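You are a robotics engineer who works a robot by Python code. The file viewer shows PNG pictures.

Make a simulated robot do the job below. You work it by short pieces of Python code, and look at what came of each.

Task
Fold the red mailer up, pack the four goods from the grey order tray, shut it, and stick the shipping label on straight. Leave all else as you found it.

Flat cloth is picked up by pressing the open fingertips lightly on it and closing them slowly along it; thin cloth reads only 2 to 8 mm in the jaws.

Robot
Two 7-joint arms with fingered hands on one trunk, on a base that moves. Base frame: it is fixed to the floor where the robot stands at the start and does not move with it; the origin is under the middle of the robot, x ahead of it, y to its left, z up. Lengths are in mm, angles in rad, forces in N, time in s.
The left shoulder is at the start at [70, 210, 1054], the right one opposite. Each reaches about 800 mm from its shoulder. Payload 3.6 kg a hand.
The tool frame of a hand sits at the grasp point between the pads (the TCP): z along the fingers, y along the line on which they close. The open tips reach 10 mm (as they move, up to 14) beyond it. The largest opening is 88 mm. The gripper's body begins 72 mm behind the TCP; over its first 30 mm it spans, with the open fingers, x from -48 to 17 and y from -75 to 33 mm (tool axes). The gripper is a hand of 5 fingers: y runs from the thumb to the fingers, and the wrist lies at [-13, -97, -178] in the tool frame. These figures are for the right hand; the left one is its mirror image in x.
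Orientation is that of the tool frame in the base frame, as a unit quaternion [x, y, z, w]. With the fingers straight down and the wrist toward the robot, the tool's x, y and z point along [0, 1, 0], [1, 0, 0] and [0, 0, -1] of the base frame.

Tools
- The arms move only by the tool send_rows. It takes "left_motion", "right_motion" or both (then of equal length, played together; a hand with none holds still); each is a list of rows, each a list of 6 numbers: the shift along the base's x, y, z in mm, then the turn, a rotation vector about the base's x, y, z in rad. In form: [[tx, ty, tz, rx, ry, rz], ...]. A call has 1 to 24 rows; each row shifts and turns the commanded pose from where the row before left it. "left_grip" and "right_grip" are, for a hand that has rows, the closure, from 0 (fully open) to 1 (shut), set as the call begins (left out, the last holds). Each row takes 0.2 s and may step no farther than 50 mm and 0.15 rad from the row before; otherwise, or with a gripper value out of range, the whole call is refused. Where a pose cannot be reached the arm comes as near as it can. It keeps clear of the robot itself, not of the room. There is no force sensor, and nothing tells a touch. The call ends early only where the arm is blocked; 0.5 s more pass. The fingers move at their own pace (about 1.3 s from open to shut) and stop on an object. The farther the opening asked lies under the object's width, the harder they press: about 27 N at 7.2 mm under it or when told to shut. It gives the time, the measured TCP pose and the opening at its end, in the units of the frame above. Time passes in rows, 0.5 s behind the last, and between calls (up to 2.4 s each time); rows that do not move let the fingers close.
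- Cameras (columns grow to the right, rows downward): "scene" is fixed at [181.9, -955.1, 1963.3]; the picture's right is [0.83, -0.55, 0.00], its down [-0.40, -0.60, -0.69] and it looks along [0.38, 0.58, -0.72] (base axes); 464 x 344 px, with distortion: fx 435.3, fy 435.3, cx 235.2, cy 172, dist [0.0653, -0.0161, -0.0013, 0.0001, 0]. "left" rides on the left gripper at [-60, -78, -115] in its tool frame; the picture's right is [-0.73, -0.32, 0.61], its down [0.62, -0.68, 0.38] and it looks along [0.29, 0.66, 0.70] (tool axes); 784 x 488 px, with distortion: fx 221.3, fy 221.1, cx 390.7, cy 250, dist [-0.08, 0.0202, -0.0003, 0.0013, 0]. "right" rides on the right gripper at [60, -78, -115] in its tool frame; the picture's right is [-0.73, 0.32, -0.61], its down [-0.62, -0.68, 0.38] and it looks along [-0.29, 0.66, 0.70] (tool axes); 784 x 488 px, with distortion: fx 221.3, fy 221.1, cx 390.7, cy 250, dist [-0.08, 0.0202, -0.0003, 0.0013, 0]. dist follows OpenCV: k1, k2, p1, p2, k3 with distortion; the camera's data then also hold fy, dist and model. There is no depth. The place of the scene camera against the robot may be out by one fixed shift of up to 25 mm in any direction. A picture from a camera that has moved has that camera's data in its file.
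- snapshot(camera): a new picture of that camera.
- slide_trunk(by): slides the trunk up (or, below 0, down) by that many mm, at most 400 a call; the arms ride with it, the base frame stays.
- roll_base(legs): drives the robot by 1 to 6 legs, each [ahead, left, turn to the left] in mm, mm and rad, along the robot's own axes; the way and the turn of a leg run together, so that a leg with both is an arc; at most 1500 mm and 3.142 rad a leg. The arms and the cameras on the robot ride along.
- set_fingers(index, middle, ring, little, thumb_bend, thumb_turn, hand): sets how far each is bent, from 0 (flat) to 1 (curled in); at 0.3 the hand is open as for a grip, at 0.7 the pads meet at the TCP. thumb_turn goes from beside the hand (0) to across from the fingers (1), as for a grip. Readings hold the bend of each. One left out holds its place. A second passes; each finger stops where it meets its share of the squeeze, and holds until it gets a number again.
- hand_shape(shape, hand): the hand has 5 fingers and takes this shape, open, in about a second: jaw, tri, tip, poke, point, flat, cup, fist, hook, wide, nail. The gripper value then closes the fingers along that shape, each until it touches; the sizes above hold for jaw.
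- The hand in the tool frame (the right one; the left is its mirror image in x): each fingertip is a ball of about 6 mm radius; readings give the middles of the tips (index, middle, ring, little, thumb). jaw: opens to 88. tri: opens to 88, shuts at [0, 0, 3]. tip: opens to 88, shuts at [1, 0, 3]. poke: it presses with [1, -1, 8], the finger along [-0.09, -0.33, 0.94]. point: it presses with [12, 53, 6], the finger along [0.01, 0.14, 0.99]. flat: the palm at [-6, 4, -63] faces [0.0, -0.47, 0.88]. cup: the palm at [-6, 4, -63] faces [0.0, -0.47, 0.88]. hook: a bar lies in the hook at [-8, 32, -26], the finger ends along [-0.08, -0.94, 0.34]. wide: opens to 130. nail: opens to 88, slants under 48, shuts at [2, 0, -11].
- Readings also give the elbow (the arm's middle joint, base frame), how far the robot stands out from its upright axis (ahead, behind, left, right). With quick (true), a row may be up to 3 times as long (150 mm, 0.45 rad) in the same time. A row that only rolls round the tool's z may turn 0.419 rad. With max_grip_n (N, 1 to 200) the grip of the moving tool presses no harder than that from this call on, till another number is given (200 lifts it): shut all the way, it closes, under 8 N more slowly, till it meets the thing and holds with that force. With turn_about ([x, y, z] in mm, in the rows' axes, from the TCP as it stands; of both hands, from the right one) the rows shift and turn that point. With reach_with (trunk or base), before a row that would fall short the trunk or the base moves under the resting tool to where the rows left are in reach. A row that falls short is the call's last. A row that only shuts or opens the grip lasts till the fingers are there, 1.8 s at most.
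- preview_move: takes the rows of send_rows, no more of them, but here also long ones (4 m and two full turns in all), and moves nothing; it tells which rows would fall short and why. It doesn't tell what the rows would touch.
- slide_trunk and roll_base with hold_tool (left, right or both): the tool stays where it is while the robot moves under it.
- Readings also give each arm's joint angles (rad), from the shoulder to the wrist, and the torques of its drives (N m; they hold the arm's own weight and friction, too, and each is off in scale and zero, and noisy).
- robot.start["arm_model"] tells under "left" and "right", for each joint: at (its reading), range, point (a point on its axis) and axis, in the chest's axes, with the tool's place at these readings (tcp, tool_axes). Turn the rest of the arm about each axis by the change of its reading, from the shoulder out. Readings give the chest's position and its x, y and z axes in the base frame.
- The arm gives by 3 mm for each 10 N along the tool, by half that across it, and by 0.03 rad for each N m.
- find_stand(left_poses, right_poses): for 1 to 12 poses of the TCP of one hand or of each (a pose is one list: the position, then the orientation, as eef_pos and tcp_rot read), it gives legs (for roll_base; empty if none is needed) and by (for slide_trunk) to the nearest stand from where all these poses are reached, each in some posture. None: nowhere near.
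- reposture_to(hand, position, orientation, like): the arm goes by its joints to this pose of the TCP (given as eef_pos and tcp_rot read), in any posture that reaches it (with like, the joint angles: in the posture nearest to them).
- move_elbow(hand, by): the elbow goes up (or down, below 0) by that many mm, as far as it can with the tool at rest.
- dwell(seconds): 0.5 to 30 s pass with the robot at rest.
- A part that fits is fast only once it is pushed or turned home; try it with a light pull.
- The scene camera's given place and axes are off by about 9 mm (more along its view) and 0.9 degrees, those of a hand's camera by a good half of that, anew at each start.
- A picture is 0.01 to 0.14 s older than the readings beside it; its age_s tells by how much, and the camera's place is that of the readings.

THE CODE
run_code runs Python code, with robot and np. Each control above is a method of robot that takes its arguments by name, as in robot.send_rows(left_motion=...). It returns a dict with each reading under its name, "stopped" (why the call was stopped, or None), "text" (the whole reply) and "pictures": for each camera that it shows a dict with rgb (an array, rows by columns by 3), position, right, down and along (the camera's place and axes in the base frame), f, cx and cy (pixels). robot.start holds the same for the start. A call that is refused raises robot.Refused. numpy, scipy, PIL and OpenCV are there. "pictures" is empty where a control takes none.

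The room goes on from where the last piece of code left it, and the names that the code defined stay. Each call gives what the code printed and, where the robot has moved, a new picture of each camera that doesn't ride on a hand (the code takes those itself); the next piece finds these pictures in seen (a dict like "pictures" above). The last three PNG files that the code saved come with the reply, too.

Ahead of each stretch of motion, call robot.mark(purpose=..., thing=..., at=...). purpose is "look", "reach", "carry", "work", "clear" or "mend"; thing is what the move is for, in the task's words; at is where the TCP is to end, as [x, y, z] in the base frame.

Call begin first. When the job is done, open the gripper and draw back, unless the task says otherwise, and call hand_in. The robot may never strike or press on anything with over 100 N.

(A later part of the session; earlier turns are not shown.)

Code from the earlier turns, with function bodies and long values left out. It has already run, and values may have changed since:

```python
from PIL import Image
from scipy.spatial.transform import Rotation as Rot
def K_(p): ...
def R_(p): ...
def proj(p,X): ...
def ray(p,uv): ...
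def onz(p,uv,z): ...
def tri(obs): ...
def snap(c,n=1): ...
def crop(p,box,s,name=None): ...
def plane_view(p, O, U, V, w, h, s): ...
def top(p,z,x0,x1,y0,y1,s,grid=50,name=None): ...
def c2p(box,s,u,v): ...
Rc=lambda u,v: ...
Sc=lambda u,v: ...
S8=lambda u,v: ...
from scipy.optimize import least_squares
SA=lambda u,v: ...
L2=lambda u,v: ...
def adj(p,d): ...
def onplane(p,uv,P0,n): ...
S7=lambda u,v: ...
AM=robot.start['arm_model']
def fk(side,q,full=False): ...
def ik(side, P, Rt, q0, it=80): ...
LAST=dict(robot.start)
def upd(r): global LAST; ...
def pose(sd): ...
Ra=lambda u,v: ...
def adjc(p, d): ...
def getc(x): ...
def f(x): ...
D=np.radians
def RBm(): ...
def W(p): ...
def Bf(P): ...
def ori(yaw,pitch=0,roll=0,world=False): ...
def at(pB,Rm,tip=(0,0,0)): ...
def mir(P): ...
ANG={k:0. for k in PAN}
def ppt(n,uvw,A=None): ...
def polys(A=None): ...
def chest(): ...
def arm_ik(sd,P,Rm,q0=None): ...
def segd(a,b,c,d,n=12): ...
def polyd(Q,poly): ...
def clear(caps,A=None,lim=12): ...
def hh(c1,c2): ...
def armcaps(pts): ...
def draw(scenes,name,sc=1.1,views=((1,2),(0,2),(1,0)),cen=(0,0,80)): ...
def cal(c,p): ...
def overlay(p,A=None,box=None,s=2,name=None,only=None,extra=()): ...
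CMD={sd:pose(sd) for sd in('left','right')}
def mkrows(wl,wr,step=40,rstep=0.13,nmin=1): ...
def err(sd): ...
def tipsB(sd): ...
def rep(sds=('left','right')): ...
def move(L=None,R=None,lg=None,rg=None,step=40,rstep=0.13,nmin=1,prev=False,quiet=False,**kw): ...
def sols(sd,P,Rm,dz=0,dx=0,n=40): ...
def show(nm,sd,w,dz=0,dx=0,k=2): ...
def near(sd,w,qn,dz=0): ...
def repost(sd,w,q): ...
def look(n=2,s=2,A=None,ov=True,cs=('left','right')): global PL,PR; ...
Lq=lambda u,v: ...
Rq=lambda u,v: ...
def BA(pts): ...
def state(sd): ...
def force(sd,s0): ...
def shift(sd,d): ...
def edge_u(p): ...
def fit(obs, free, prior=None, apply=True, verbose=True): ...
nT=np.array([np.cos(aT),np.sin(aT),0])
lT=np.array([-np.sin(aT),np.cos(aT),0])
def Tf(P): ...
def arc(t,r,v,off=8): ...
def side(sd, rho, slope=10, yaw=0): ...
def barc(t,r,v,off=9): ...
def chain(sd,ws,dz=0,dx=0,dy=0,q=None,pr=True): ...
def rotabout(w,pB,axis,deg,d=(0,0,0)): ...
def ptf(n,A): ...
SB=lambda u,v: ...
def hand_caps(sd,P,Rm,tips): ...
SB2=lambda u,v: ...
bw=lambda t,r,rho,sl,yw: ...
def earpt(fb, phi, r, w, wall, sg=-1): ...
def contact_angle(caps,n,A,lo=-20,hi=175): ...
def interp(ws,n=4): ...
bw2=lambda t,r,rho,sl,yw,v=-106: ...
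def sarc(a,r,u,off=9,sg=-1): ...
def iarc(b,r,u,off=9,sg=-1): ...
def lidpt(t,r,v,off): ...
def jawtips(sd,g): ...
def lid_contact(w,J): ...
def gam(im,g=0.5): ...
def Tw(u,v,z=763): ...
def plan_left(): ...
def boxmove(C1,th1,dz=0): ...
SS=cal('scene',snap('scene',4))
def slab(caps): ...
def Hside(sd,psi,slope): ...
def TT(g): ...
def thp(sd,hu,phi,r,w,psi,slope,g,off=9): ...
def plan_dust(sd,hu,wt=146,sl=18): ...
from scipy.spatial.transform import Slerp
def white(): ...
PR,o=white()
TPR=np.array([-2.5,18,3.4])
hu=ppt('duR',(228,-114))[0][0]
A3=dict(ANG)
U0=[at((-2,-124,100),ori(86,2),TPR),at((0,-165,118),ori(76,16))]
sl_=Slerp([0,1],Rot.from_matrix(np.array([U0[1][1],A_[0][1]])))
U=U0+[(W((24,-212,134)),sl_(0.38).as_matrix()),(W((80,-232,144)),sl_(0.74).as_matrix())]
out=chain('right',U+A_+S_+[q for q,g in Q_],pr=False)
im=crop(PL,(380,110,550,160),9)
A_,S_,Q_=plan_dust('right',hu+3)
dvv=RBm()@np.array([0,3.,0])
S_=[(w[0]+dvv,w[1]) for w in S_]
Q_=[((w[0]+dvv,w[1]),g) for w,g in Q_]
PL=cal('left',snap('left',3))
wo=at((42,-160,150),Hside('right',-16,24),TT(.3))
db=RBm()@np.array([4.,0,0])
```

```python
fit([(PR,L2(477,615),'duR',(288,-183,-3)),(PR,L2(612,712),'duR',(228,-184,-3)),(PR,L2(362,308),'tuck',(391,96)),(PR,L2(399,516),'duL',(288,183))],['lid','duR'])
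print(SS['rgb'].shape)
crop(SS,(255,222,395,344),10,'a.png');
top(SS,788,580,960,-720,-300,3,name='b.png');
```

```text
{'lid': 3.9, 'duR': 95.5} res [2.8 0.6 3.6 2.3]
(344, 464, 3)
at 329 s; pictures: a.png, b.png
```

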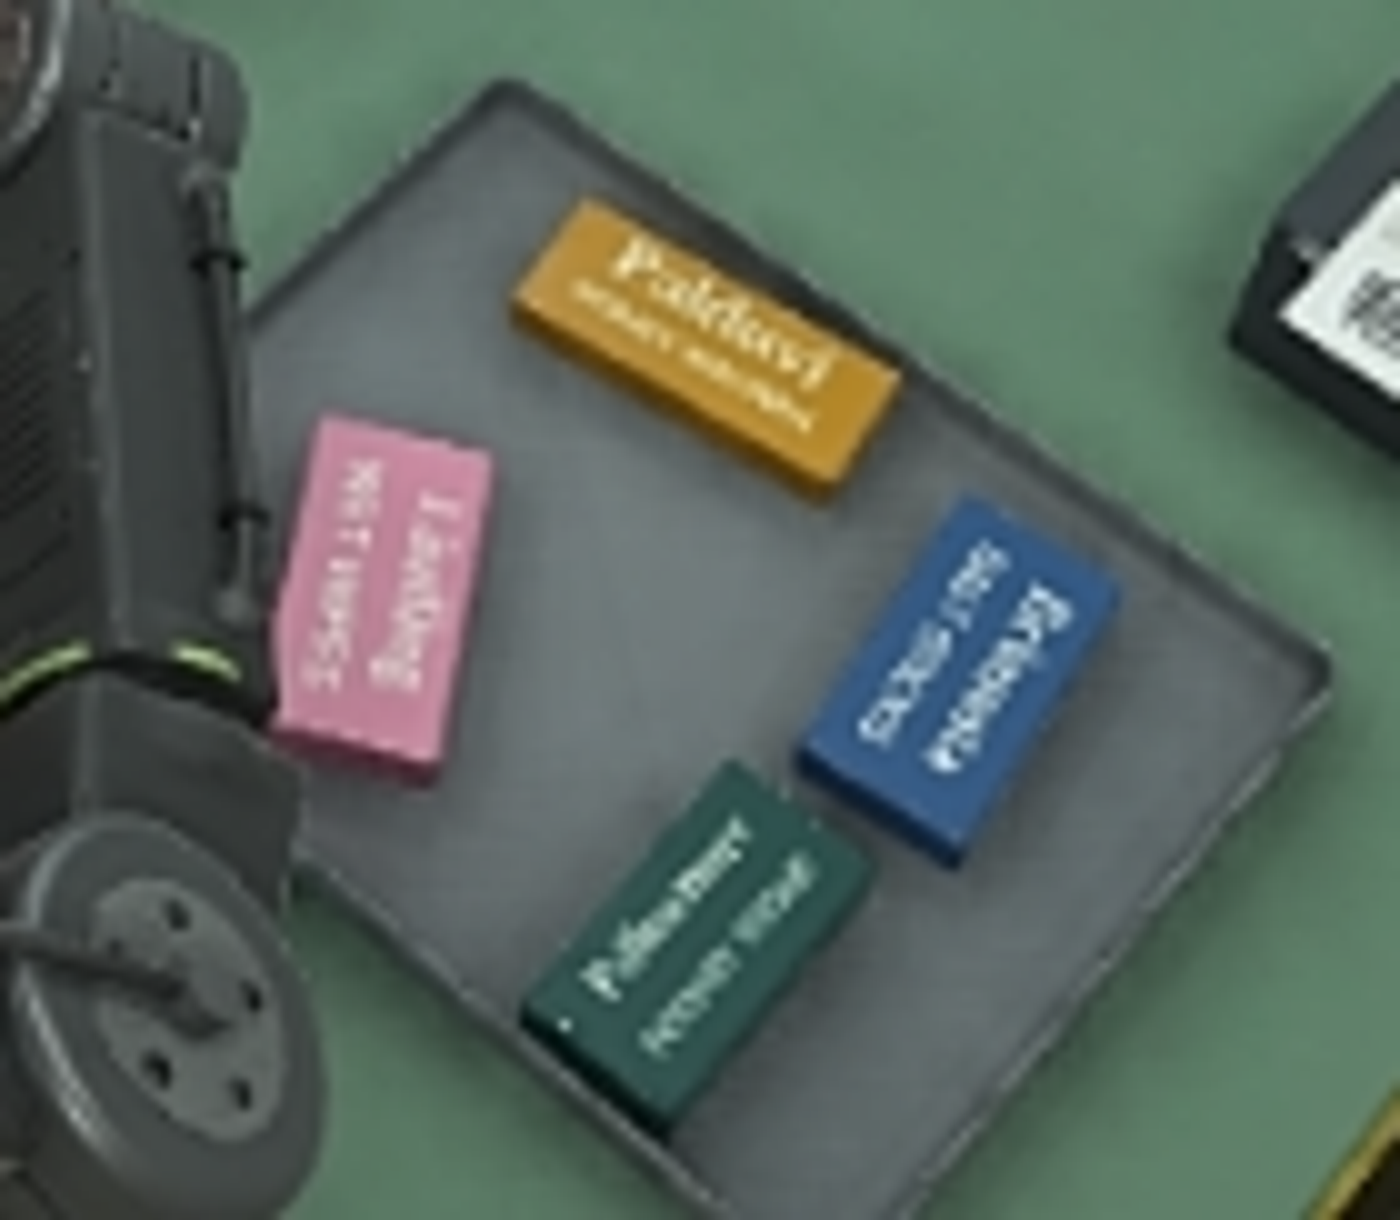

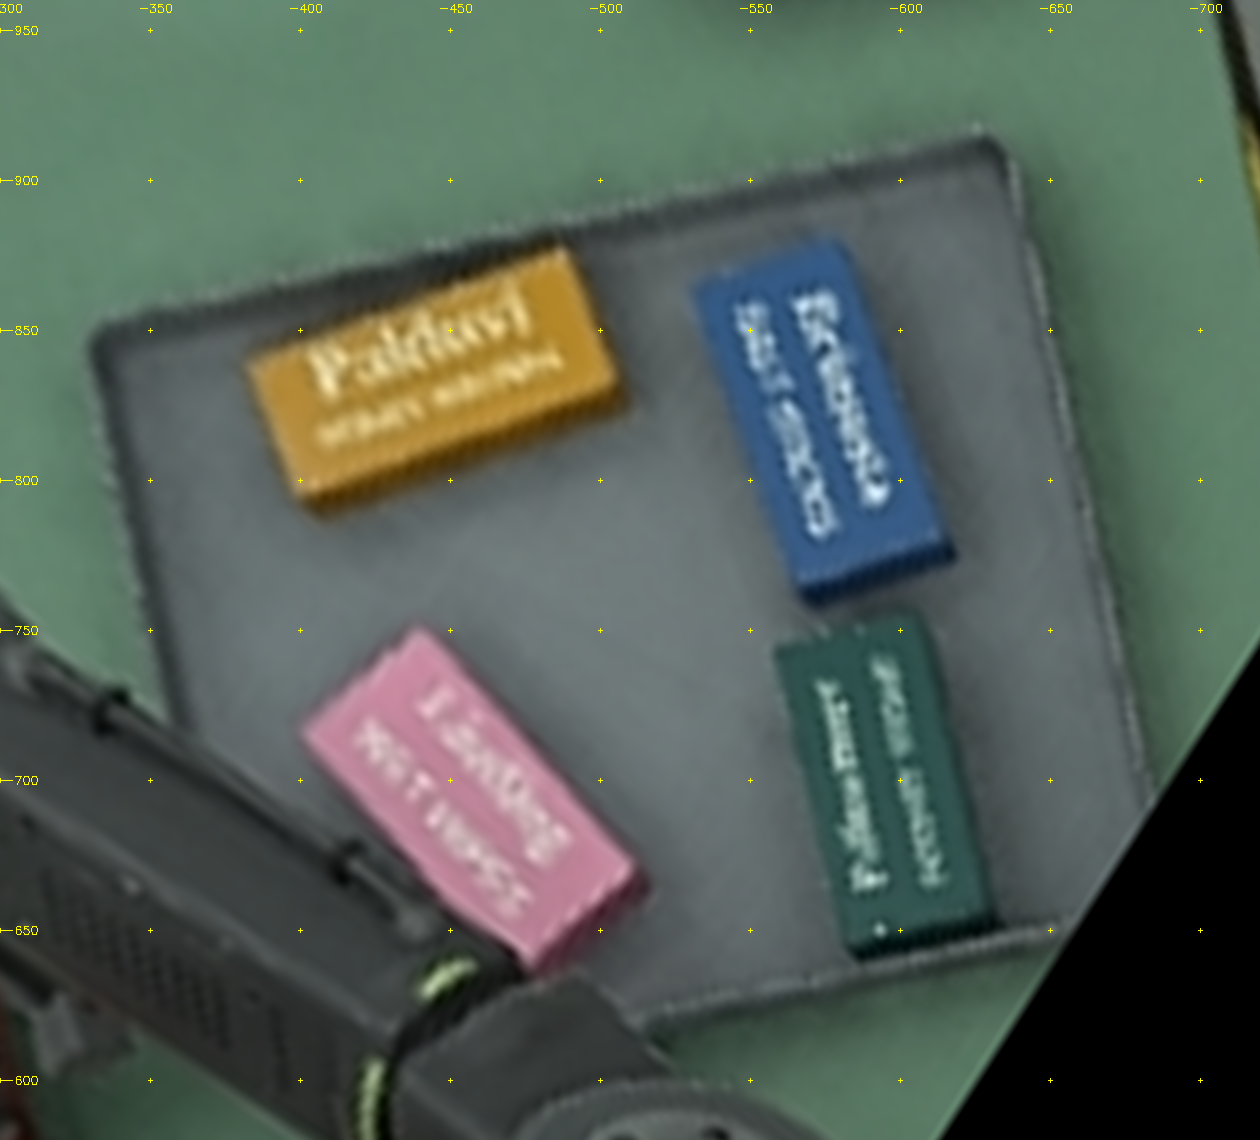

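```python
G={'orange':(838,-443,20.4),'blue':(825,-571.5,110.3),'green':(701.5,-593,103.5),'pink':(696.5,-456,-46.7)}
def best(sd,w,dz=0,dx=0,dy=0,n=6,q0=None):
    rg=np.array(AM[sd]['range']); rs=np.random.RandomState(0); b=None
    qs=[np.array(LAST[sd+'_joint angles']) if q0 is None else q0]
    for q in qs:
        o=chain(sd,[w],dz,dx,dy,q=q,pr=False)[0]
        if b is None or (o[1]+o[2]*300,-o[3])<(b[1]+b[2]*300,-b[3]): b=o
    return b
print(np.array(AM['right']['range']).round(2).tolist())
q0=np.array([0.4,0.6,-0.9,1.8,0.6,-1.0,0.2])
def gp(n,z=774,flip=0,pitch=0): 
    x,y,a=G[n]; return (np.array([x,y,z]),ori(a+flip,pitch,0,world=True))
T_={'or':gp('orange'),'bl':gp('blue'),'bl-':gp('blue',flip=-180),'gr':gp('green'),'gr-':gp('green',flip=-180),'pk':gp('pink'),'pk+':gp('pink',flip=180),'A':at((25,20,14),ori(0,0)),'B':at((-30,-25,14),ori(0,0)),'hi':at((-30,-25,115),ori(0,0))}
for dx,dy,dz in [(0,0,0),(0,0,-80),(40,-100,0),(40,-150,0),(40,-150,-80),(0,-200,-60),(40,-220,-60)]:
    s=''
    for k,w in T_.items():
        o=best('right',w,dz,dx,dy,q0=q0); s+=' %s:%s'%(k,('%.2f'%o[3]) if o[1]<1 and o[2]<0.01 else 'X%d/%.2f'%(o[1],o[2]))
    print((dx,dy,dz),s)
```

```text
[[-1.15, 2.97], [-0.4, 2.57], [-2.57, 2.57], [0.03, 2.51], [-2.86, 2.86], [-1.41, 1.41], [-3.0, 3.0]]
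(0, 0, 0)  or:0.65 bl:X53/0.18 bl-:0.05 gr:0.00 gr-:0.02 pk:0.02 pk+:0.00 A:0.00 B:0.01 hi:0.04
(0, 0, -80)  or:0.45 bl:X39/0.12 bl-:0.00 gr:0.00 gr-:0.02 pk:0.03 pk+:0.00 A:0.02 B:0.03 hi:0.05
(40, -100, 0)  or:0.50 bl:X5/0.01 bl-:0.01 gr:0.24 gr-:0.01 pk:0.00 pk+:0.01 A:0.04 B:0.06 hi:0.03
(40, -150, 0)  or:0.43 bl:0.00 bl-:0.01 gr:0.32 gr-:X9/0.03 pk:0.01 pk+:0.05 A:0.05 B:0.05 hi:0.02
(40, -150, -80)  or:0.22 bl:0.00 bl-:X8/0.01 gr:0.23 gr-:X40/0.14 pk:X25/0.11 pk+:0.00 A:X10/0.04 B:0.00 hi:0.01
(0, -200, -60)  or:0.29 bl:0.00 bl-:X5/0.01 gr:0.22 gr-:X44/0.15 pk:X27/0.11 pk+:0.00 A:X10/0.04 B:X3/0.02 hi:0.02
(40, -220, -60)  or:0.20 bl:0.01 bl-:X28/0.06 gr:0.31 gr-:X47/0.19 pk:X30/0.13 pk+:0.02 A:X16/0.07 B:X5/0.02 hi:0.01
at 329 s; pictures: none, as the robot has not moved
```

```python
from scipy.optimize import minimize
def stand(du=0,dv=0,dth=0,dz=0):
    c,A=chest(); x,y,h=LAST['robot x, y, heading']; o=np.array([x,y,0.]); Q=Rot.from_rotvec([0,0,D(dth)]).as_matrix()
    return o+Q@(c-o)+nT*du+lT*dv+[0,0,dz],Q@A
def ikm(sd,w,st,q0):
    c,A=st; P=A.T@(w[0]-c); Rm=A.T@w[1]; rg=np.array(AM[sd]['range'])
    def f(q):
        p,r=fk(sd,q)[:2]; m=np.minimum(q-rg[:,0],rg[:,1]-q)
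        return np.r_[(p-P),Rot.from_matrix(r@Rm.T).as_rotvec()*300,np.maximum(0,0.5-m)**2*3,(q[2]-q0[2])*0.03]
    s=least_squares(f,np.clip(q0,rg[:,0]+.01,rg[:,1]-.01),bounds=(rg[:,0],rg[:,1]),max_nfev=60); q=s.x; r=f(q)
    return q,np.linalg.norm(r[:3]),np.linalg.norm(r[3:6])/300,np.minimum(q-rg[:,0],rg[:,1]-q).min()
T_['A']=at((22,0,14),ori(6,0)); T_['B']=at((-32,-35,14),ori(6,0)); T_['hi']=at((-32,-35,115),ori(6,0))
for st in [(0,0,0,0),(0,-80,0,0),(30,-100,15,0),(0,-120,20,0),(0,-160,25,0),(0,-120,20,-60),(0,-120,20,50)]:
    s=''
    for k,w in T_.items():
        o=ikm('right',w,stand(*st),q0); s+=' %s:%s'%(k,('%.2f'%o[3]) if o[1]<1 and o[2]<0.01 else 'X%d/%.2f'%(o[1],o[2]))
    print(st,s)
for k,w in T_.items(): print(k,ikm('right',w,stand(),q0)[0].round(2))
```

```text
(0, 0, 0, 0)  or:0.61 bl:X58/0.13 bl-:0.27 gr:0.14 gr-:0.16 pk:0.12 pk+:0.16 A:0.17 B:0.18 hi:0.13
(0, -80, 0, 0)  or:0.57 bl:X34/0.08 bl-:0.21 gr:0.30 gr-:0.06 pk:0.06 pk+:0.29 A:0.16 B:0.20 hi:X1/0.01
(30, -100, 15, 0)  or:0.56 bl:0.14 bl-:0.18 gr:0.48 gr-:0.04 pk:0.04 pk+:0.38 A:0.17 B:0.23 hi:0.01
(0, -120, 20, 0)  or:0.57 bl:0.08 bl-:0.24 gr:0.52 gr-:0.04 pk:0.04 pk+:0.36 A:0.15 B:0.19 hi:X1/0.01
(0, -160, 25, 0)  or:0.53 bl:0.20 bl-:0.19 gr:0.20 gr-:0.00 pk:0.01 pk+:0.40 A:0.13 B:0.16 hi:X4/0.02
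(0, -120, 20, -60)  or:0.47 bl:0.14 bl-:0.10 gr:0.32 gr-:0.06 pk:X10/0.03 pk+:0.32 A:0.02 B:0.06 hi:0.08
(0, -120, 20, 50)  or:0.70 bl:X10/0.02 bl-:0.26 gr:0.48 gr-:0.11 pk:0.12 pk+:0.37 A:0.25 B:0.30 hi:0.08
or [ 0.62  0.6  -0.57  1.06  0.8  -0.81 -0.03]
bl [ 1.17  0.61 -1.97  0.2   2.65 -1.41 -2.32]
bl- [ 0.76  0.03  0.67  0.83 -0.99 -1.15  1.09]
gr [ 1.12  0.95 -1.85  0.69  2.57 -1.28 -2.2 ]
gr- [ 0.47 -0.24  0.83  1.52 -0.97 -1.22  0.83]
pk [ 0.17 -0.24  0.32  1.71 -0.69 -1.29  0.7 ]
pk+ [ 1.32  0.7  -2.16  0.87  2.56 -1.26 -2.31]
A [-0.1  -0.05 -0.53  1.93 -0.29 -1.25  0.32]
B [-0.27  0.09 -0.52  2.12 -0.27 -1.23  0.33]
hi [ 1.76  0.31 -2.39  2.38  0.48 -1.28  2.27]
at 329 s; pictures: none, as the robot has not moved
```

```python
def pv(sd,ws):
    P,Rm=CMD[sd]; rows=[]
    for w in ws:
        rows.append(list(map(float,np.r_[w[0]-P,Rot.from_matrix(w[1]@Rm.T).as_rotvec()]))); P,Rm=w
    r=robot.preview_move(**{sd+'_motion':rows}); return r['text']
up=lambda w,h:(w[0]+[0,0,h],w[1])
neutral=(np.array([700,-450,890.]),ori(20,8,0,world=True))
for k in ['or','bl-','gr-','gr','pk','pk+']:
    print(k,pv('right',[neutral,up(T_[k],70),T_[k],up(T_[k],70),neutral]))
```

```text
or every row is in reach
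right fingertips at the last pose, as now bent (base frame): [[735.0, -433.0, 893.0], [740.0, -447.0, 893.0], [744.0, -460.0, 896.0], [748.0, -472.0, 907.0], [667.0, -463.0, 882.0]]
bl- every row is in reach
right fingertips at the last pose, as now bent (base frame): [[735.0, -433.0, 893.0], [740.0, -447.0, 893.0], [744.0, -460.0, 896.0], [748.0, -472.0, 907.0], [667.0, -463.0, 882.0]]
gr- every row is in reach
right fingertips at the last pose, as now bent (base frame): [[735.0, -433.0, 893.0], [740.0, -447.0, 893.0], [744.0, -460.0, 896.0], [748.0, -472.0, 907.0], [667.0, -463.0, 882.0]]
gr every row is in reach
right fingertips at the last pose, as now bent (base frame): [[735.0, -433.0, 893.0], [740.0, -447.0, 893.0], [744.0, -460.0, 896.0], [748.0, -472.0, 907.0], [667.0, -463.0, 882.0]]
pk every row is in reach
right fingertips at the last pose, as now bent (base frame): [[735.0, -433.0, 893.0], [740.0, -447.0, 893.0], [744.0, -460.0, 896.0], [748.0, -472.0, 907.0], [667.0, -463.0, 882.0]]
pk+ every row is in reach
right fingertips at the last pose, as now bent (base frame): [[735.0, -433.0, 893.0], [740.0, -447.0, 893.0], [744.0, -460.0, 896.0], [748.0, -472.0, 907.0], [667.0, -463.0, 882.0]]
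at 329 s; pictures: scene
```

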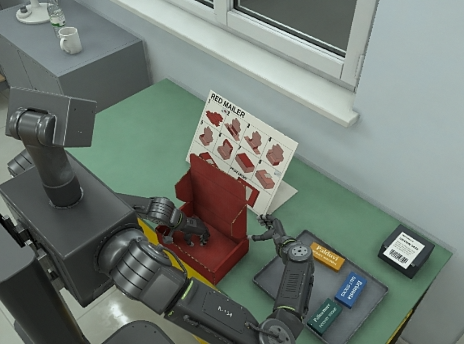

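```python
pre=up(T_['or'],85)
sl_=Slerp([0,1],Rot.from_matrix(np.array([CMD['right'][1],pre[1]])))
P0=CMD['right'][0]; Pm=W((92,-205,148))
Rw=[(Pm,sl_(0.12).as_matrix())]+[(Pm+(pre[0]-Pm)*t,sl_(s).as_matrix()) for t,s in((.35,.45),(.7,.78),(1,1))]
Lw=[at((-12,30,60),ori(-45,1),(0,0,10)),at((-50,72,114),ori(-58,4)),at((-50,140,122),ori(-66,10)),at((-20,205,125),ori(-75,18))]
for a,b in zip(interp([CMD['left']]+Lw,2),interp([CMD['right']]+Rw,2)):
    cl=hand_caps('left',*a,jawtips('left',.72)); cr=hand_caps('right',*b,jawtips('right',.3))
    print(clear(cl,lim=10),clear(cr,lim=15))
print([round(float(o[3]),2) for o in chain('left',interp([CMD['left']]+Lw,2),pr=False)],[round(float(o[3]),2) for o in chain('right',interp([CMD['right']]+Rw,2),pr=False)])
robot.mark(purpose='reach',thing='orange pack from the grey order tray',at=T_['or'][0].round().tolist())
move(L=Lw,R=Rw,step=36)
look(6,2,ov=False)
```

```text
{} {}
{} {}
{} {}
{} {}
{} {}
{} {}
{} {}
{} {}
[0.24, 0.17, 0.21, 0.1, 0.08, 0.09, 0.19, 0.33] [0.51, 0.55, 0.66, 0.69, 0.71, 0.7, 0.69, 0.68]
left B [-19.6 202.3 124.9] err [ 0.4 -2.7 -0.1] [-0.1  0.  -0.1] open 23.9 q [0.396, 1.41, -0.99, 2.211, 1.939, -0.429, -1.054]
right B [ 215.3 -339.4   96.5] err [ 2.1 -2.8  0.5] [-0.1  0.1  0.1] open 61.8 q [1.016, 0.923, -1.239, 1.311, 1.084, -0.747, 0.33]
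at 332 s; pictures: scene, l.png, r.png
```

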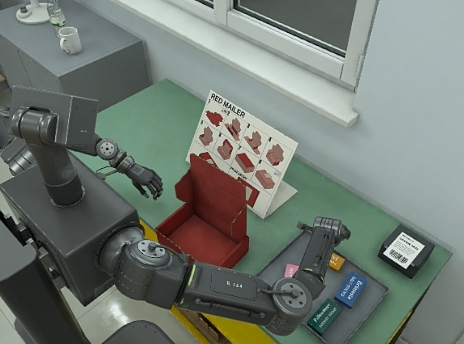

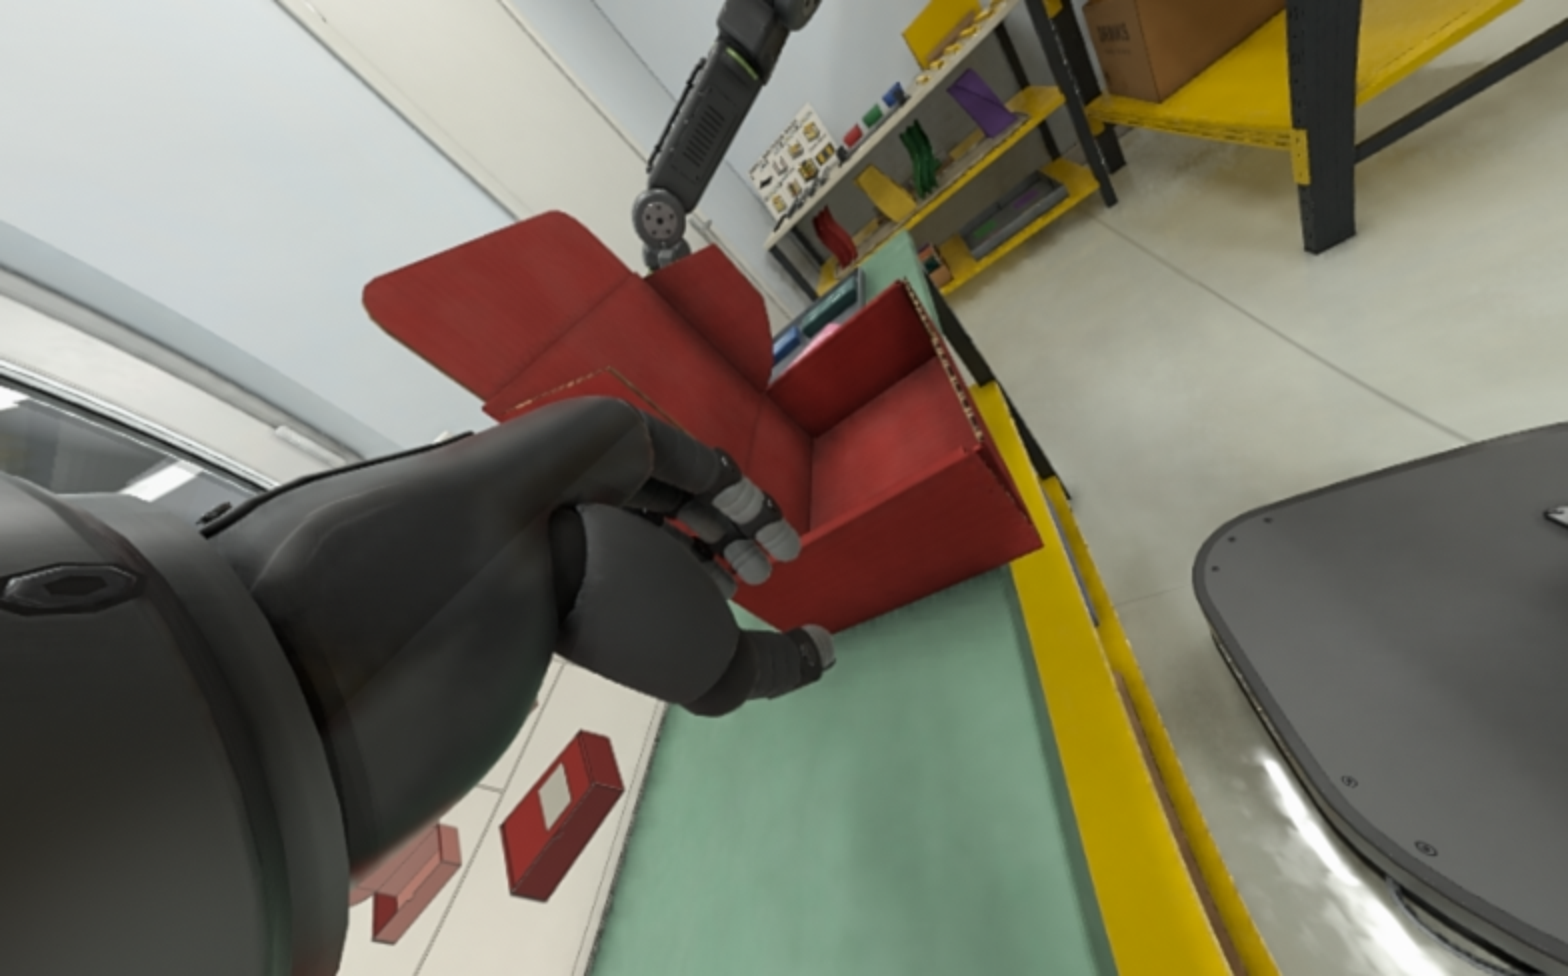

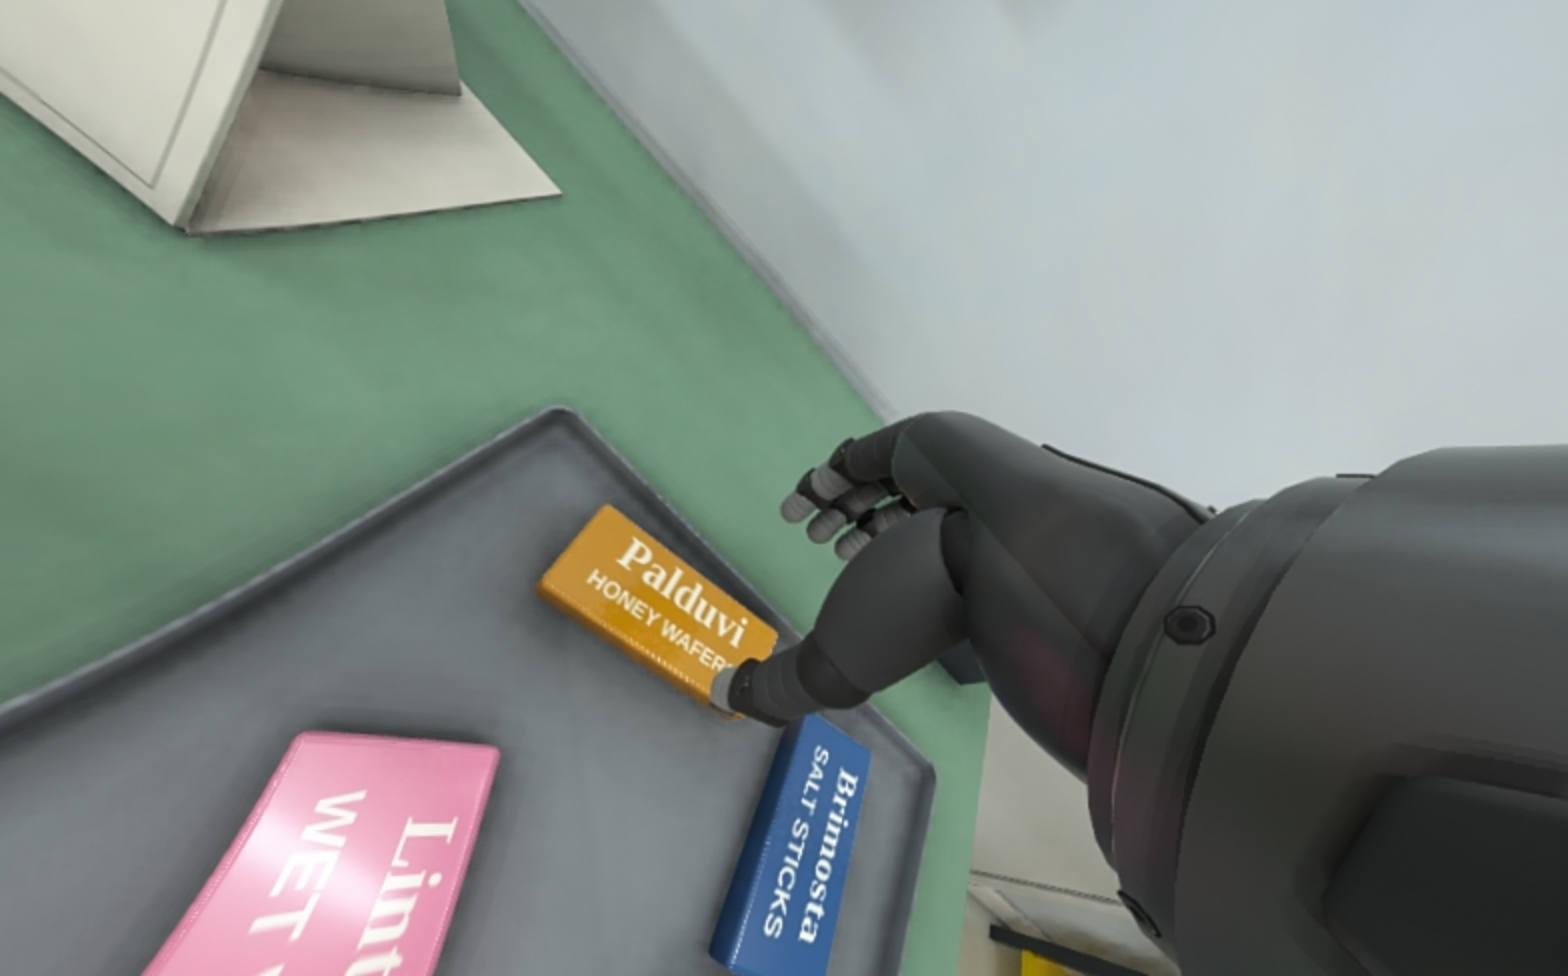

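```python
sc=lambda u,v:c2p((255,222),10,u,v)
prs={'oBL':((585,198),(607,503)),'oBR':((903,378),(779,632)),'oFL':((512,297),(537,588)),'pA':((325,412),(300,731)),'pB':((494,455),(500,746)),'bA':((965,490),(812,713)),'bB':((1120,585),(871,753)),'bC':((803,747),(727,965)),'tBL':((505,75),(560,404)),'tBR':((1335,660),(937,768))}
for k,(a,b) in prs.items(): print(k,tri([(SS,sc(*a)),(PR,L2(*b))]))
Ptray=PR
top(PR,783,640,940,-660,-310,4,name='a.png');
```

```text
oBL (array([ 848.713, -374.479,  771.877]), array([0.9, 0.9]))
oBR (array([ 885.586, -484.396,  776.82 ]), array([1.5, 1.5]))
oFL (array([ 798.525, -394.127,  778.397]), array([0.5, 0.5]))
pA (array([ 720.475, -395.165,  780.155]), array([1.1, 1.1]))
pB (array([ 756.757, -435.888,  777.12 ]), array([0.3, 0.3]))
bA (array([ 869.487, -526.89 ,  781.907]), array([0.8, 0.8]))
bB (array([ 887.865, -575.252,  778.469]), array([1.2, 1.2]))
bC (array([ 769.727, -563.016,  777.068]), array([0.1, 0.1]))
tBL (array([ 900.619, -282.815,  698.486]), array([0.3, 0.3]))
tBR (array([ 923.949, -627.698,  777.84 ]), array([1.5, 1.5]))
at 332 s; pictures: a.png
```

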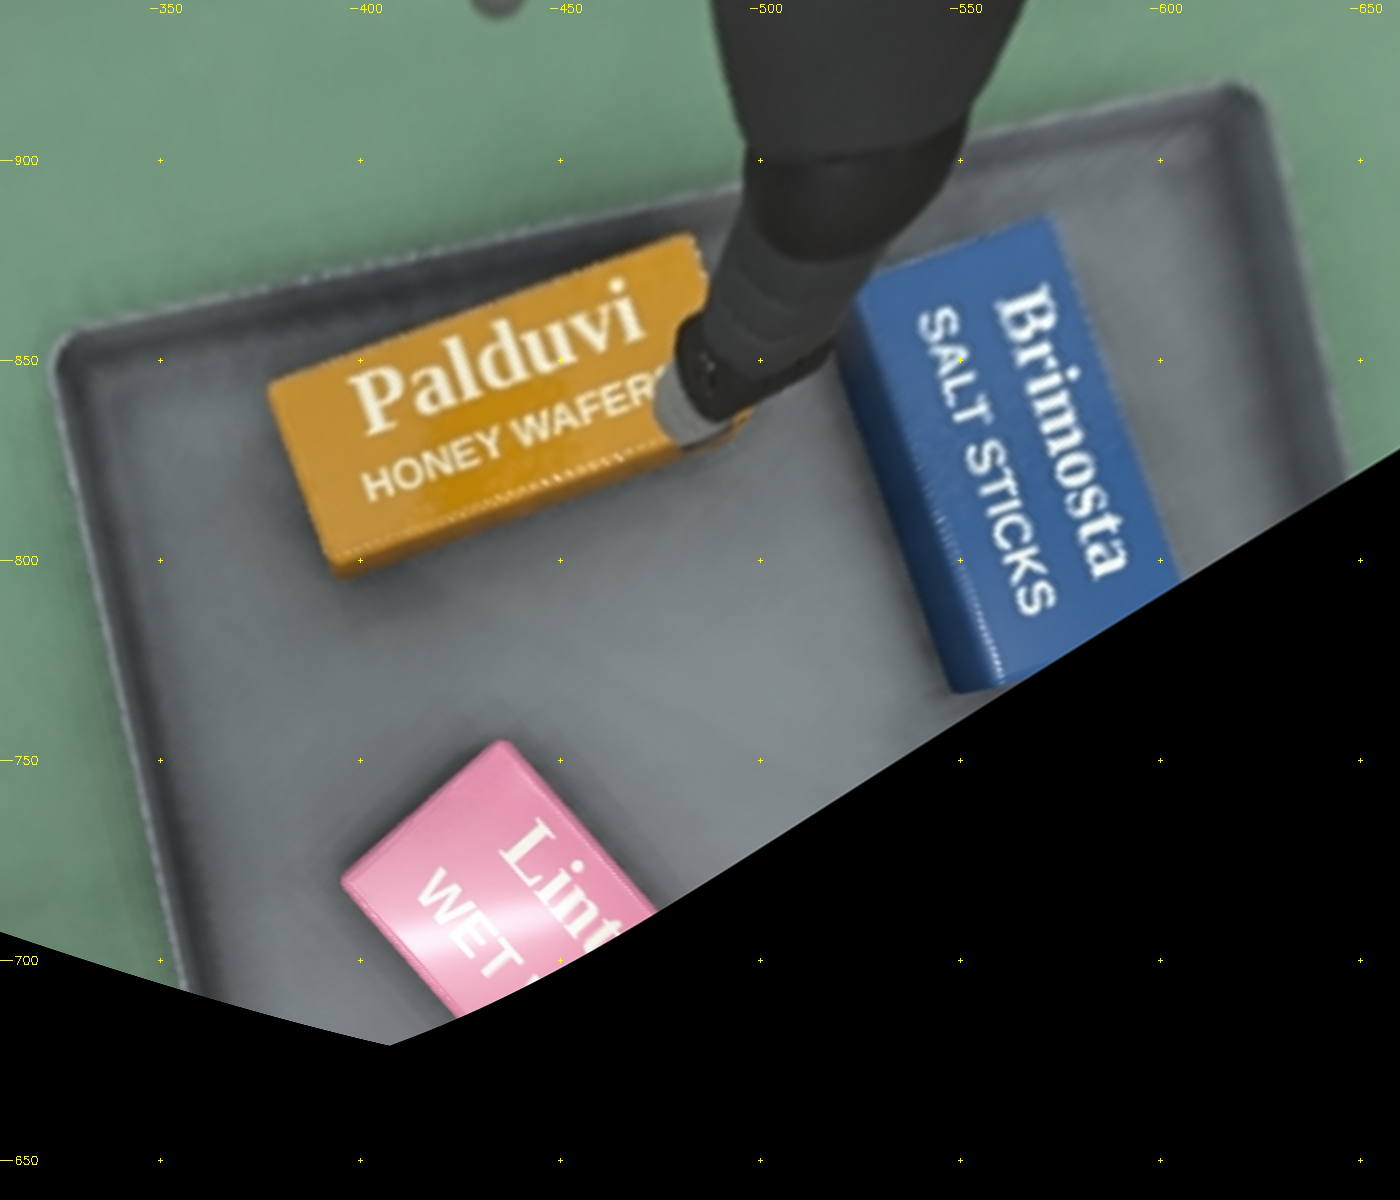

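```python
def tv(u,v,z=783): return np.array([940-v/4,-310-u/4,z])
def re(u,v,z): return onz(PR,proj(PR,tv(u,v))[0],z).ravel()
o=[re(266,384,779),re(693,231,779),re(333,566,779)]; print(np.round(o,1))
e1=(o[1]-o[0]); e2=(o[2]-o[0]); print(np.linalg.norm(e1),np.linalg.norm(e2),np.degrees(np.arctan2(e1[1],e1[0])),np.degrees(np.arctan2(-e2[1],-e2[0])),o[0]+e1/2+e2/2)
r0=re(160,316,778); r1=re(700,199,778); d=(r1-r0)/np.linalg.norm(r1-r0)
for t in (0,.25,.5,.75,1): print(t,np.linalg.norm(np.cross(o[0]+e1*t-r0,d)).round(1))
for nm,pts in {'orange':[(585,198),(903,378),(828,483),(512,297)],'pink':[(325,412),(494,455),(440,765),(262,720)],'blue':[(965,490),(1120,585),(958,850),(803,747)],'green':[(733,758),(875,852),(668,1120),(523,1012)]}.items():
    P=np.array([onz(SS,sc(*p),779).ravel() for p in pts]); a=(P[1]-P[0]+P[2]-P[3])/2; b=(P[3]-P[0]+P[2]-P[1])/2
    print(nm,P.mean(0).round(1),np.linalg.norm(a).round(1),np.linalg.norm(b).round(1),np.degrees(np.arctan2(a[1],a[0])).round(1),np.degrees(np.arctan2(b[1],b[0])).round(1))
print(re(341,880,779),re(502,737,779),re(857,283,779),re(1048,212,779),re(1003,682,779),re(1180,580,779))
```

```text
[[ 846.1 -375.7  779. ]
 [ 885.1 -484.6  779. ]
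 [ 799.7 -392.8  779. ]]
115.71269662539797 49.468177225444855 -70.28560710443884 20.212613250410946 [ 842.382 -438.724  779.   ]
0 23.4
0.25 19.6
0.5 15.8
0.75 12.1
1 8.3
orange [ 840.4 -439.9  779. ] 113.8 48.3 -70.3 -160.5
pink [ 698.1 -452.8  779. ] 53.7 109.5 -49.5 -138.1
blue [ 827.3 -569.4  779. ] 51.6 108.4 -72.4 -160.0
green [ 704.6 -590.8  779. ] 47.3 106.5 -72.8 -165.4
[ 719.561 -394.846  779.   ] [ 756.037 -435.918  779.   ] [ 871.849 -526.485  779.   ] [ 889.964 -575.218  779.   ] [ 770.068 -563.74   779.   ] [ 796.089 -608.902  779.   ]
at 332 s; pictures: none, as the robot has not moved
```

```python
G={'orange':(842.2,-438.8,20),'blue':(828.8,-568.5,-70.5),'green':(706,-590,-75),'pink':(698.5,-452,-48.5)}
def gpose(n,dx=0,dy=0,z=773):
    x,y,a=G[n]; Rm=ori(a,0,0,world=True); return (np.array([x,y,z])+Rm[:,0]*dx+Rm[:,1]*dy,Rm)
def errv(sd): return pose(sd)[0]-CMD[sd][0]
g0=gpose('orange',12,-3.5)
e=errv('right')*[1,1,0]
move(R=[(g0[0]+[0,0,20]-e,g0[1])],rg=0.35,step=28)
e=errv('right'); print(e,(pose('right')[0]-g0[0])@g0[1],LAST['right_fingertips'])
sR=state('right')
move(R=[(g0[0]-e*[1,1,0.5],g0[1])],step=10)
print((pose('right')[0]-g0[0])@g0[1],force('right',sR))
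PR=cal('right',snap('right',3)); crop(PR,(250,150,550,420),4,'r.png');
```

```text
right B [ 214.5 -321.6   32.1] err [ 2.2 -2.4  2.1] [ 0.   0.2 -0. ] open 57.0 q [0.944, 0.829, -1.29, 1.197, 1.004, -0.627, 0.391]
[ 2.793 -1.679  2.1  ] [  0.398   0.137 -22.1  ] [[4.9, 34.4, 3.5], [-9.6, 34.2, 2.5], [-22.9, 35.2, 0.1], [-36.1, 35.8, -10.2], [0.4, -35.6, 3.7]]
right B [ 213.3 -321.6   14.2] err [ 1.1 -2.1  5.2] [-0.1 -0.8 -0. ] open 57.5 q [0.911, 0.798, -1.288, 1.143, 0.983, -0.569, 0.387]
[ 0.398 -1.033 -4.2  ] (array([ 0. , -1.2, 10.1]), array([  0.8,   0.5, -19.6]))
at 335 s; pictures: scene, r.png
```

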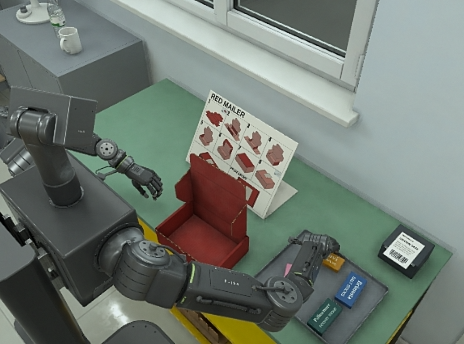

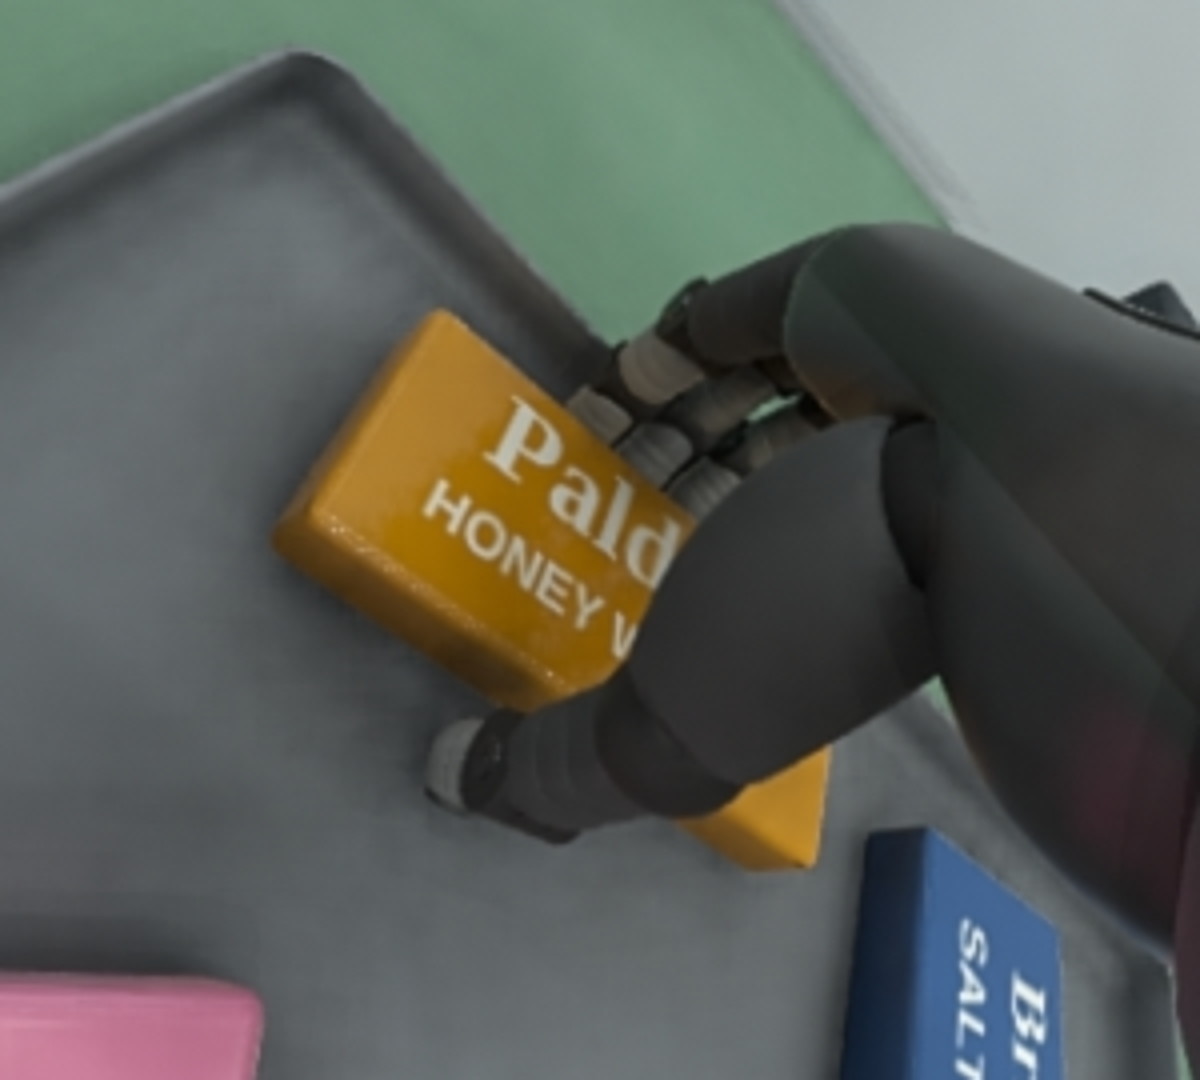

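```python
cc=lambda u,v:c2p((250,150),4,u,v)
print(tri([(Ptray,L2(607,503)),(PR,cc(441,309))]),tri([(Ptray,L2(538,583)),(PR,cc(305,512))]))
T0=tri([(Ptray,L2(538,583)),(PR,cc(305,512))])[0]
for z in (758,760,762,764,766,768): print(z,proj(PR,[T0[0],T0[1],z]),cc(273,543))
print((pose('right')[0]+np.array(LAST['right_fingertips'])@pose('right')[1].T).round(1))
```

```text
(array([ 848.882, -375.485,  773.241]), array([0.7, 0.7])) (array([ 800.011, -392.723,  775.774]), array([0.8, 0.8]))
758 [[314.62  284.642]] [317.875, 285.375]
760 [[315.75  283.786]] [317.875, 285.375]
762 [[316.904 282.912]] [317.875, 285.375]
764 [[318.082 282.02 ]] [317.875, 285.375]
766 [[319.286 281.109]] [317.875, 285.375]
768 [[320.515 280.178]] [317.875, 285.375]
[[ 866.1 -412.3  774.8]
 [ 870.3 -426.3  775. ]
 [ 874.6 -438.2  777.6]
 [ 879.5 -450.4  788. ]
 [ 800.2 -440.5  773. ]]
at 335 s; pictures: none, as the robot has not moved
```

```python
w=(CMD['right'][0]-g0[1][:,1]*7+[0,0,0.5],g0[1])
move(R=[w],nmin=3)
print(force('right',sR)); print((pose('right')[0]+np.array(LAST['right_fingertips'])@pose('right')[1].T).round(1))
PR=cal('right',snap('right',3)); crop(PR,(250,150,550,420),4,'r.png');
```

```text
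right B [ 208.4 -321.4   10.5] err [ 3.2 -1.5  1.1] [-0.1 -0.4 -0. ] open 58.8 q [0.899, 0.813, -1.286, 1.171, 0.97, -0.572, 0.403]
(array([1.7, 0.5, 5. ]), array([ -5.5,   1.5, -21.5]))
[[ 861.3 -413.5  770.8]
 [ 865.6 -426.7  771. ]
 [ 869.8 -439.4  773.7]
 [ 874.8 -451.6  784. ]
 [ 795.3 -441.7  769.6]]
at 336 s; pictures: scene, r.png
```

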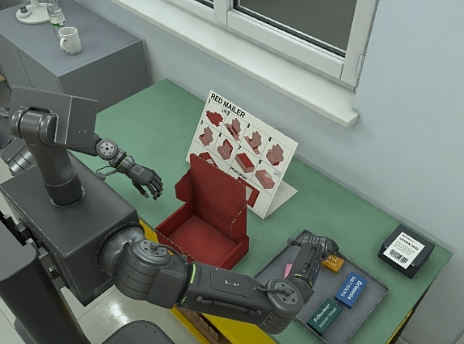

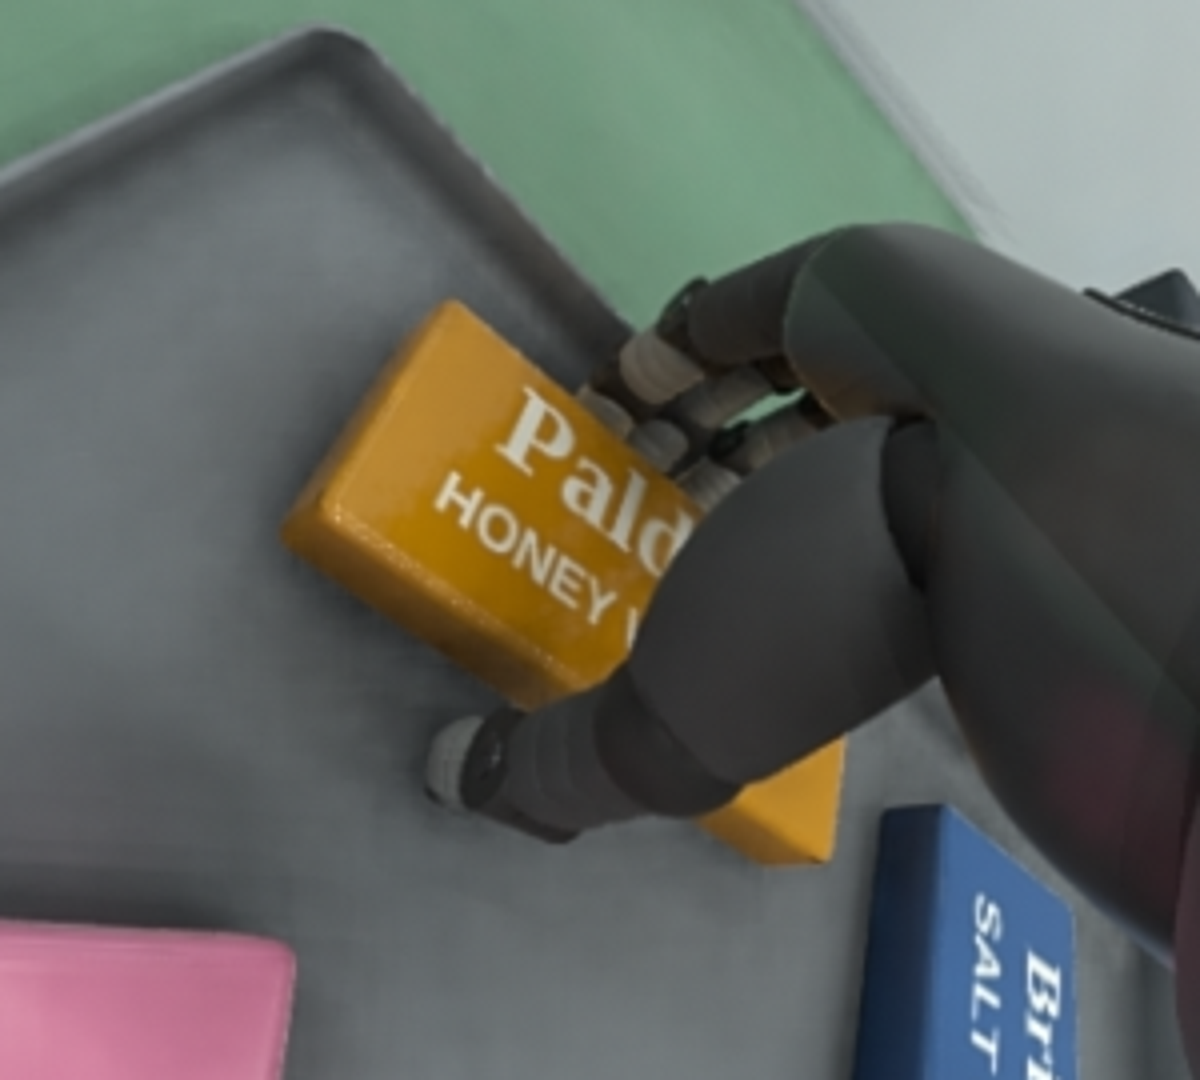

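```python
w=(CMD['right'][0]+[0,0,-1],g0[1])
move(R=[w],rg=1.0,max_grip_n=12)
print(LAST['right_opening'],(pose('right')[0]+np.array(LAST['right_fingertips'])@pose('right')[1].T).round(1), LAST['right_fingertips'])
def carry(tgt,yaw=2,start=None,top_=108):
    s=start or CMD['right']
    a=(s[0]+[0,0,45],s[1]); c=at((-48,-165,top_),ori(yaw+10,0))
    sl=Slerp([0,1],Rot.from_matrix(np.array([a[1],c[1]])))
    b=((a[0]+c[0])/2+[0,0,16],sl(0.55).as_matrix())
    return [a,b,c,at((-48,-70,top_),ori(yaw+3,0)),at((tgt[0]*.7-12,tgt[1]-4,top_-6),ori(yaw,0)),at((tgt[0],tgt[1],tgt[2]+45),ori(yaw,0)),at((tgt[0],tgt[1],tgt[2]+12),ori(yaw,0))]
def gcaps(w,off=0,L=114,Wd=50):
    c=[]
    for y in(-Wd/2,Wd/2):
        for z in (-3,12): c.append(('good',w[0]+w[1]@np.array([off-L/2,y,z]),w[0]+w[1]@np.array([off+L/2,y,z]),0))
    return c
def chk(ws,off,g=0.42,lim=9):
    for w in interp(ws,3):
        c={k:v for k,v in clear(hand_caps('right',*w,jawtips('right',g))+gcaps(w,off),lim=lim).items() if k[1] not in('base','table')}
        if c: print(Bf(w[0]).round(),c)
Cw=carry((-28,-24,10.5))
chk(Cw+[at((-28,-24,10.5),ori(2,0))],-12)
print(pv('right',Cw+[at((-28,-24,10.5),ori(2,0))]))
```

```text
right B [ 207.6 -319.6   11.2] err [2.3 0.3 2.8] [-0.2 -0.1 -0. ] open 50.3 q [0.899, 0.815, -1.288, 1.175, 0.97, -0.578, 0.405]
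50.3 [[ 851.1 -414.4  771.3]
 [ 859.6 -426.8  771.4]
 [ 861.9 -440.4  774.6]
 [ 865.3 -453.4  785.5]
 [ 796.9 -439.7  770.7]] [[5.2, 26.9, 2.9], [-9.3, 30.7, 2.9], [-22.9, 28.2, -0.3], [-36.3, 27.0, -11.1], [0.0, -32.7, 3.4]]
every row is in reach
right fingertips at the last pose, as now bent (base frame): [[542.0, -201.0, 771.0], [550.0, -213.0, 771.0], [552.0, -227.0, 774.0], [555.0, -240.0, 784.0], [487.0, -226.0, 771.0]]
at 337 s; pictures: scene
```

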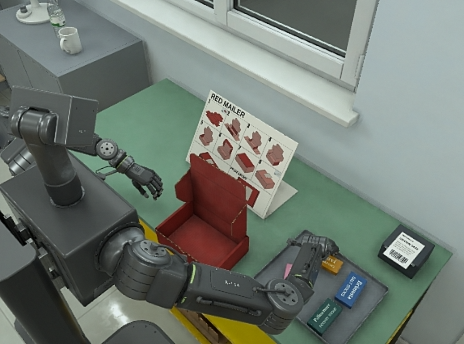

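```python
robot.mark(purpose='carry',thing='orange pack',at=W((-28,-24,11)).round().tolist())
move(R=Cw[:1],step=18)
print(LAST['right_opening'],LAST['right_fingertips'])
assert LAST['right_opening']>42
PR=cal('right',snap('right',2)); crop(PR,(250,150,550,420),3,'a.png')
move(R=Cw[1:-2],step=36)
print(LAST['right_opening'])
look(3,2)
```

```text
right B [ 207.4 -321.8   54. ] err [ 2.2 -1.9  0.6] [ 0. -0.  0.] open 43.2 q [0.942, 0.888, -1.258, 1.306, 0.977, -0.679, 0.431]
43.2 [[5.1, 26.0, 2.9], [-8.9, 26.0, 3.1], [-22.7, 26.4, -0.1], [-36.3, 25.1, -9.4], [0.1, -30.6, 2.9]]
right B [-29.3 -26.4 101.6] err [ 2.3  1.6 -0.4] [-0.3 -0.   0.1] open 42.3 q [1.6, 0.349, -2.279, 2.342, 0.475, -1.414, 2.204]
42.3
at 342 s; pictures: scene, a.png, l.png, r.png
```

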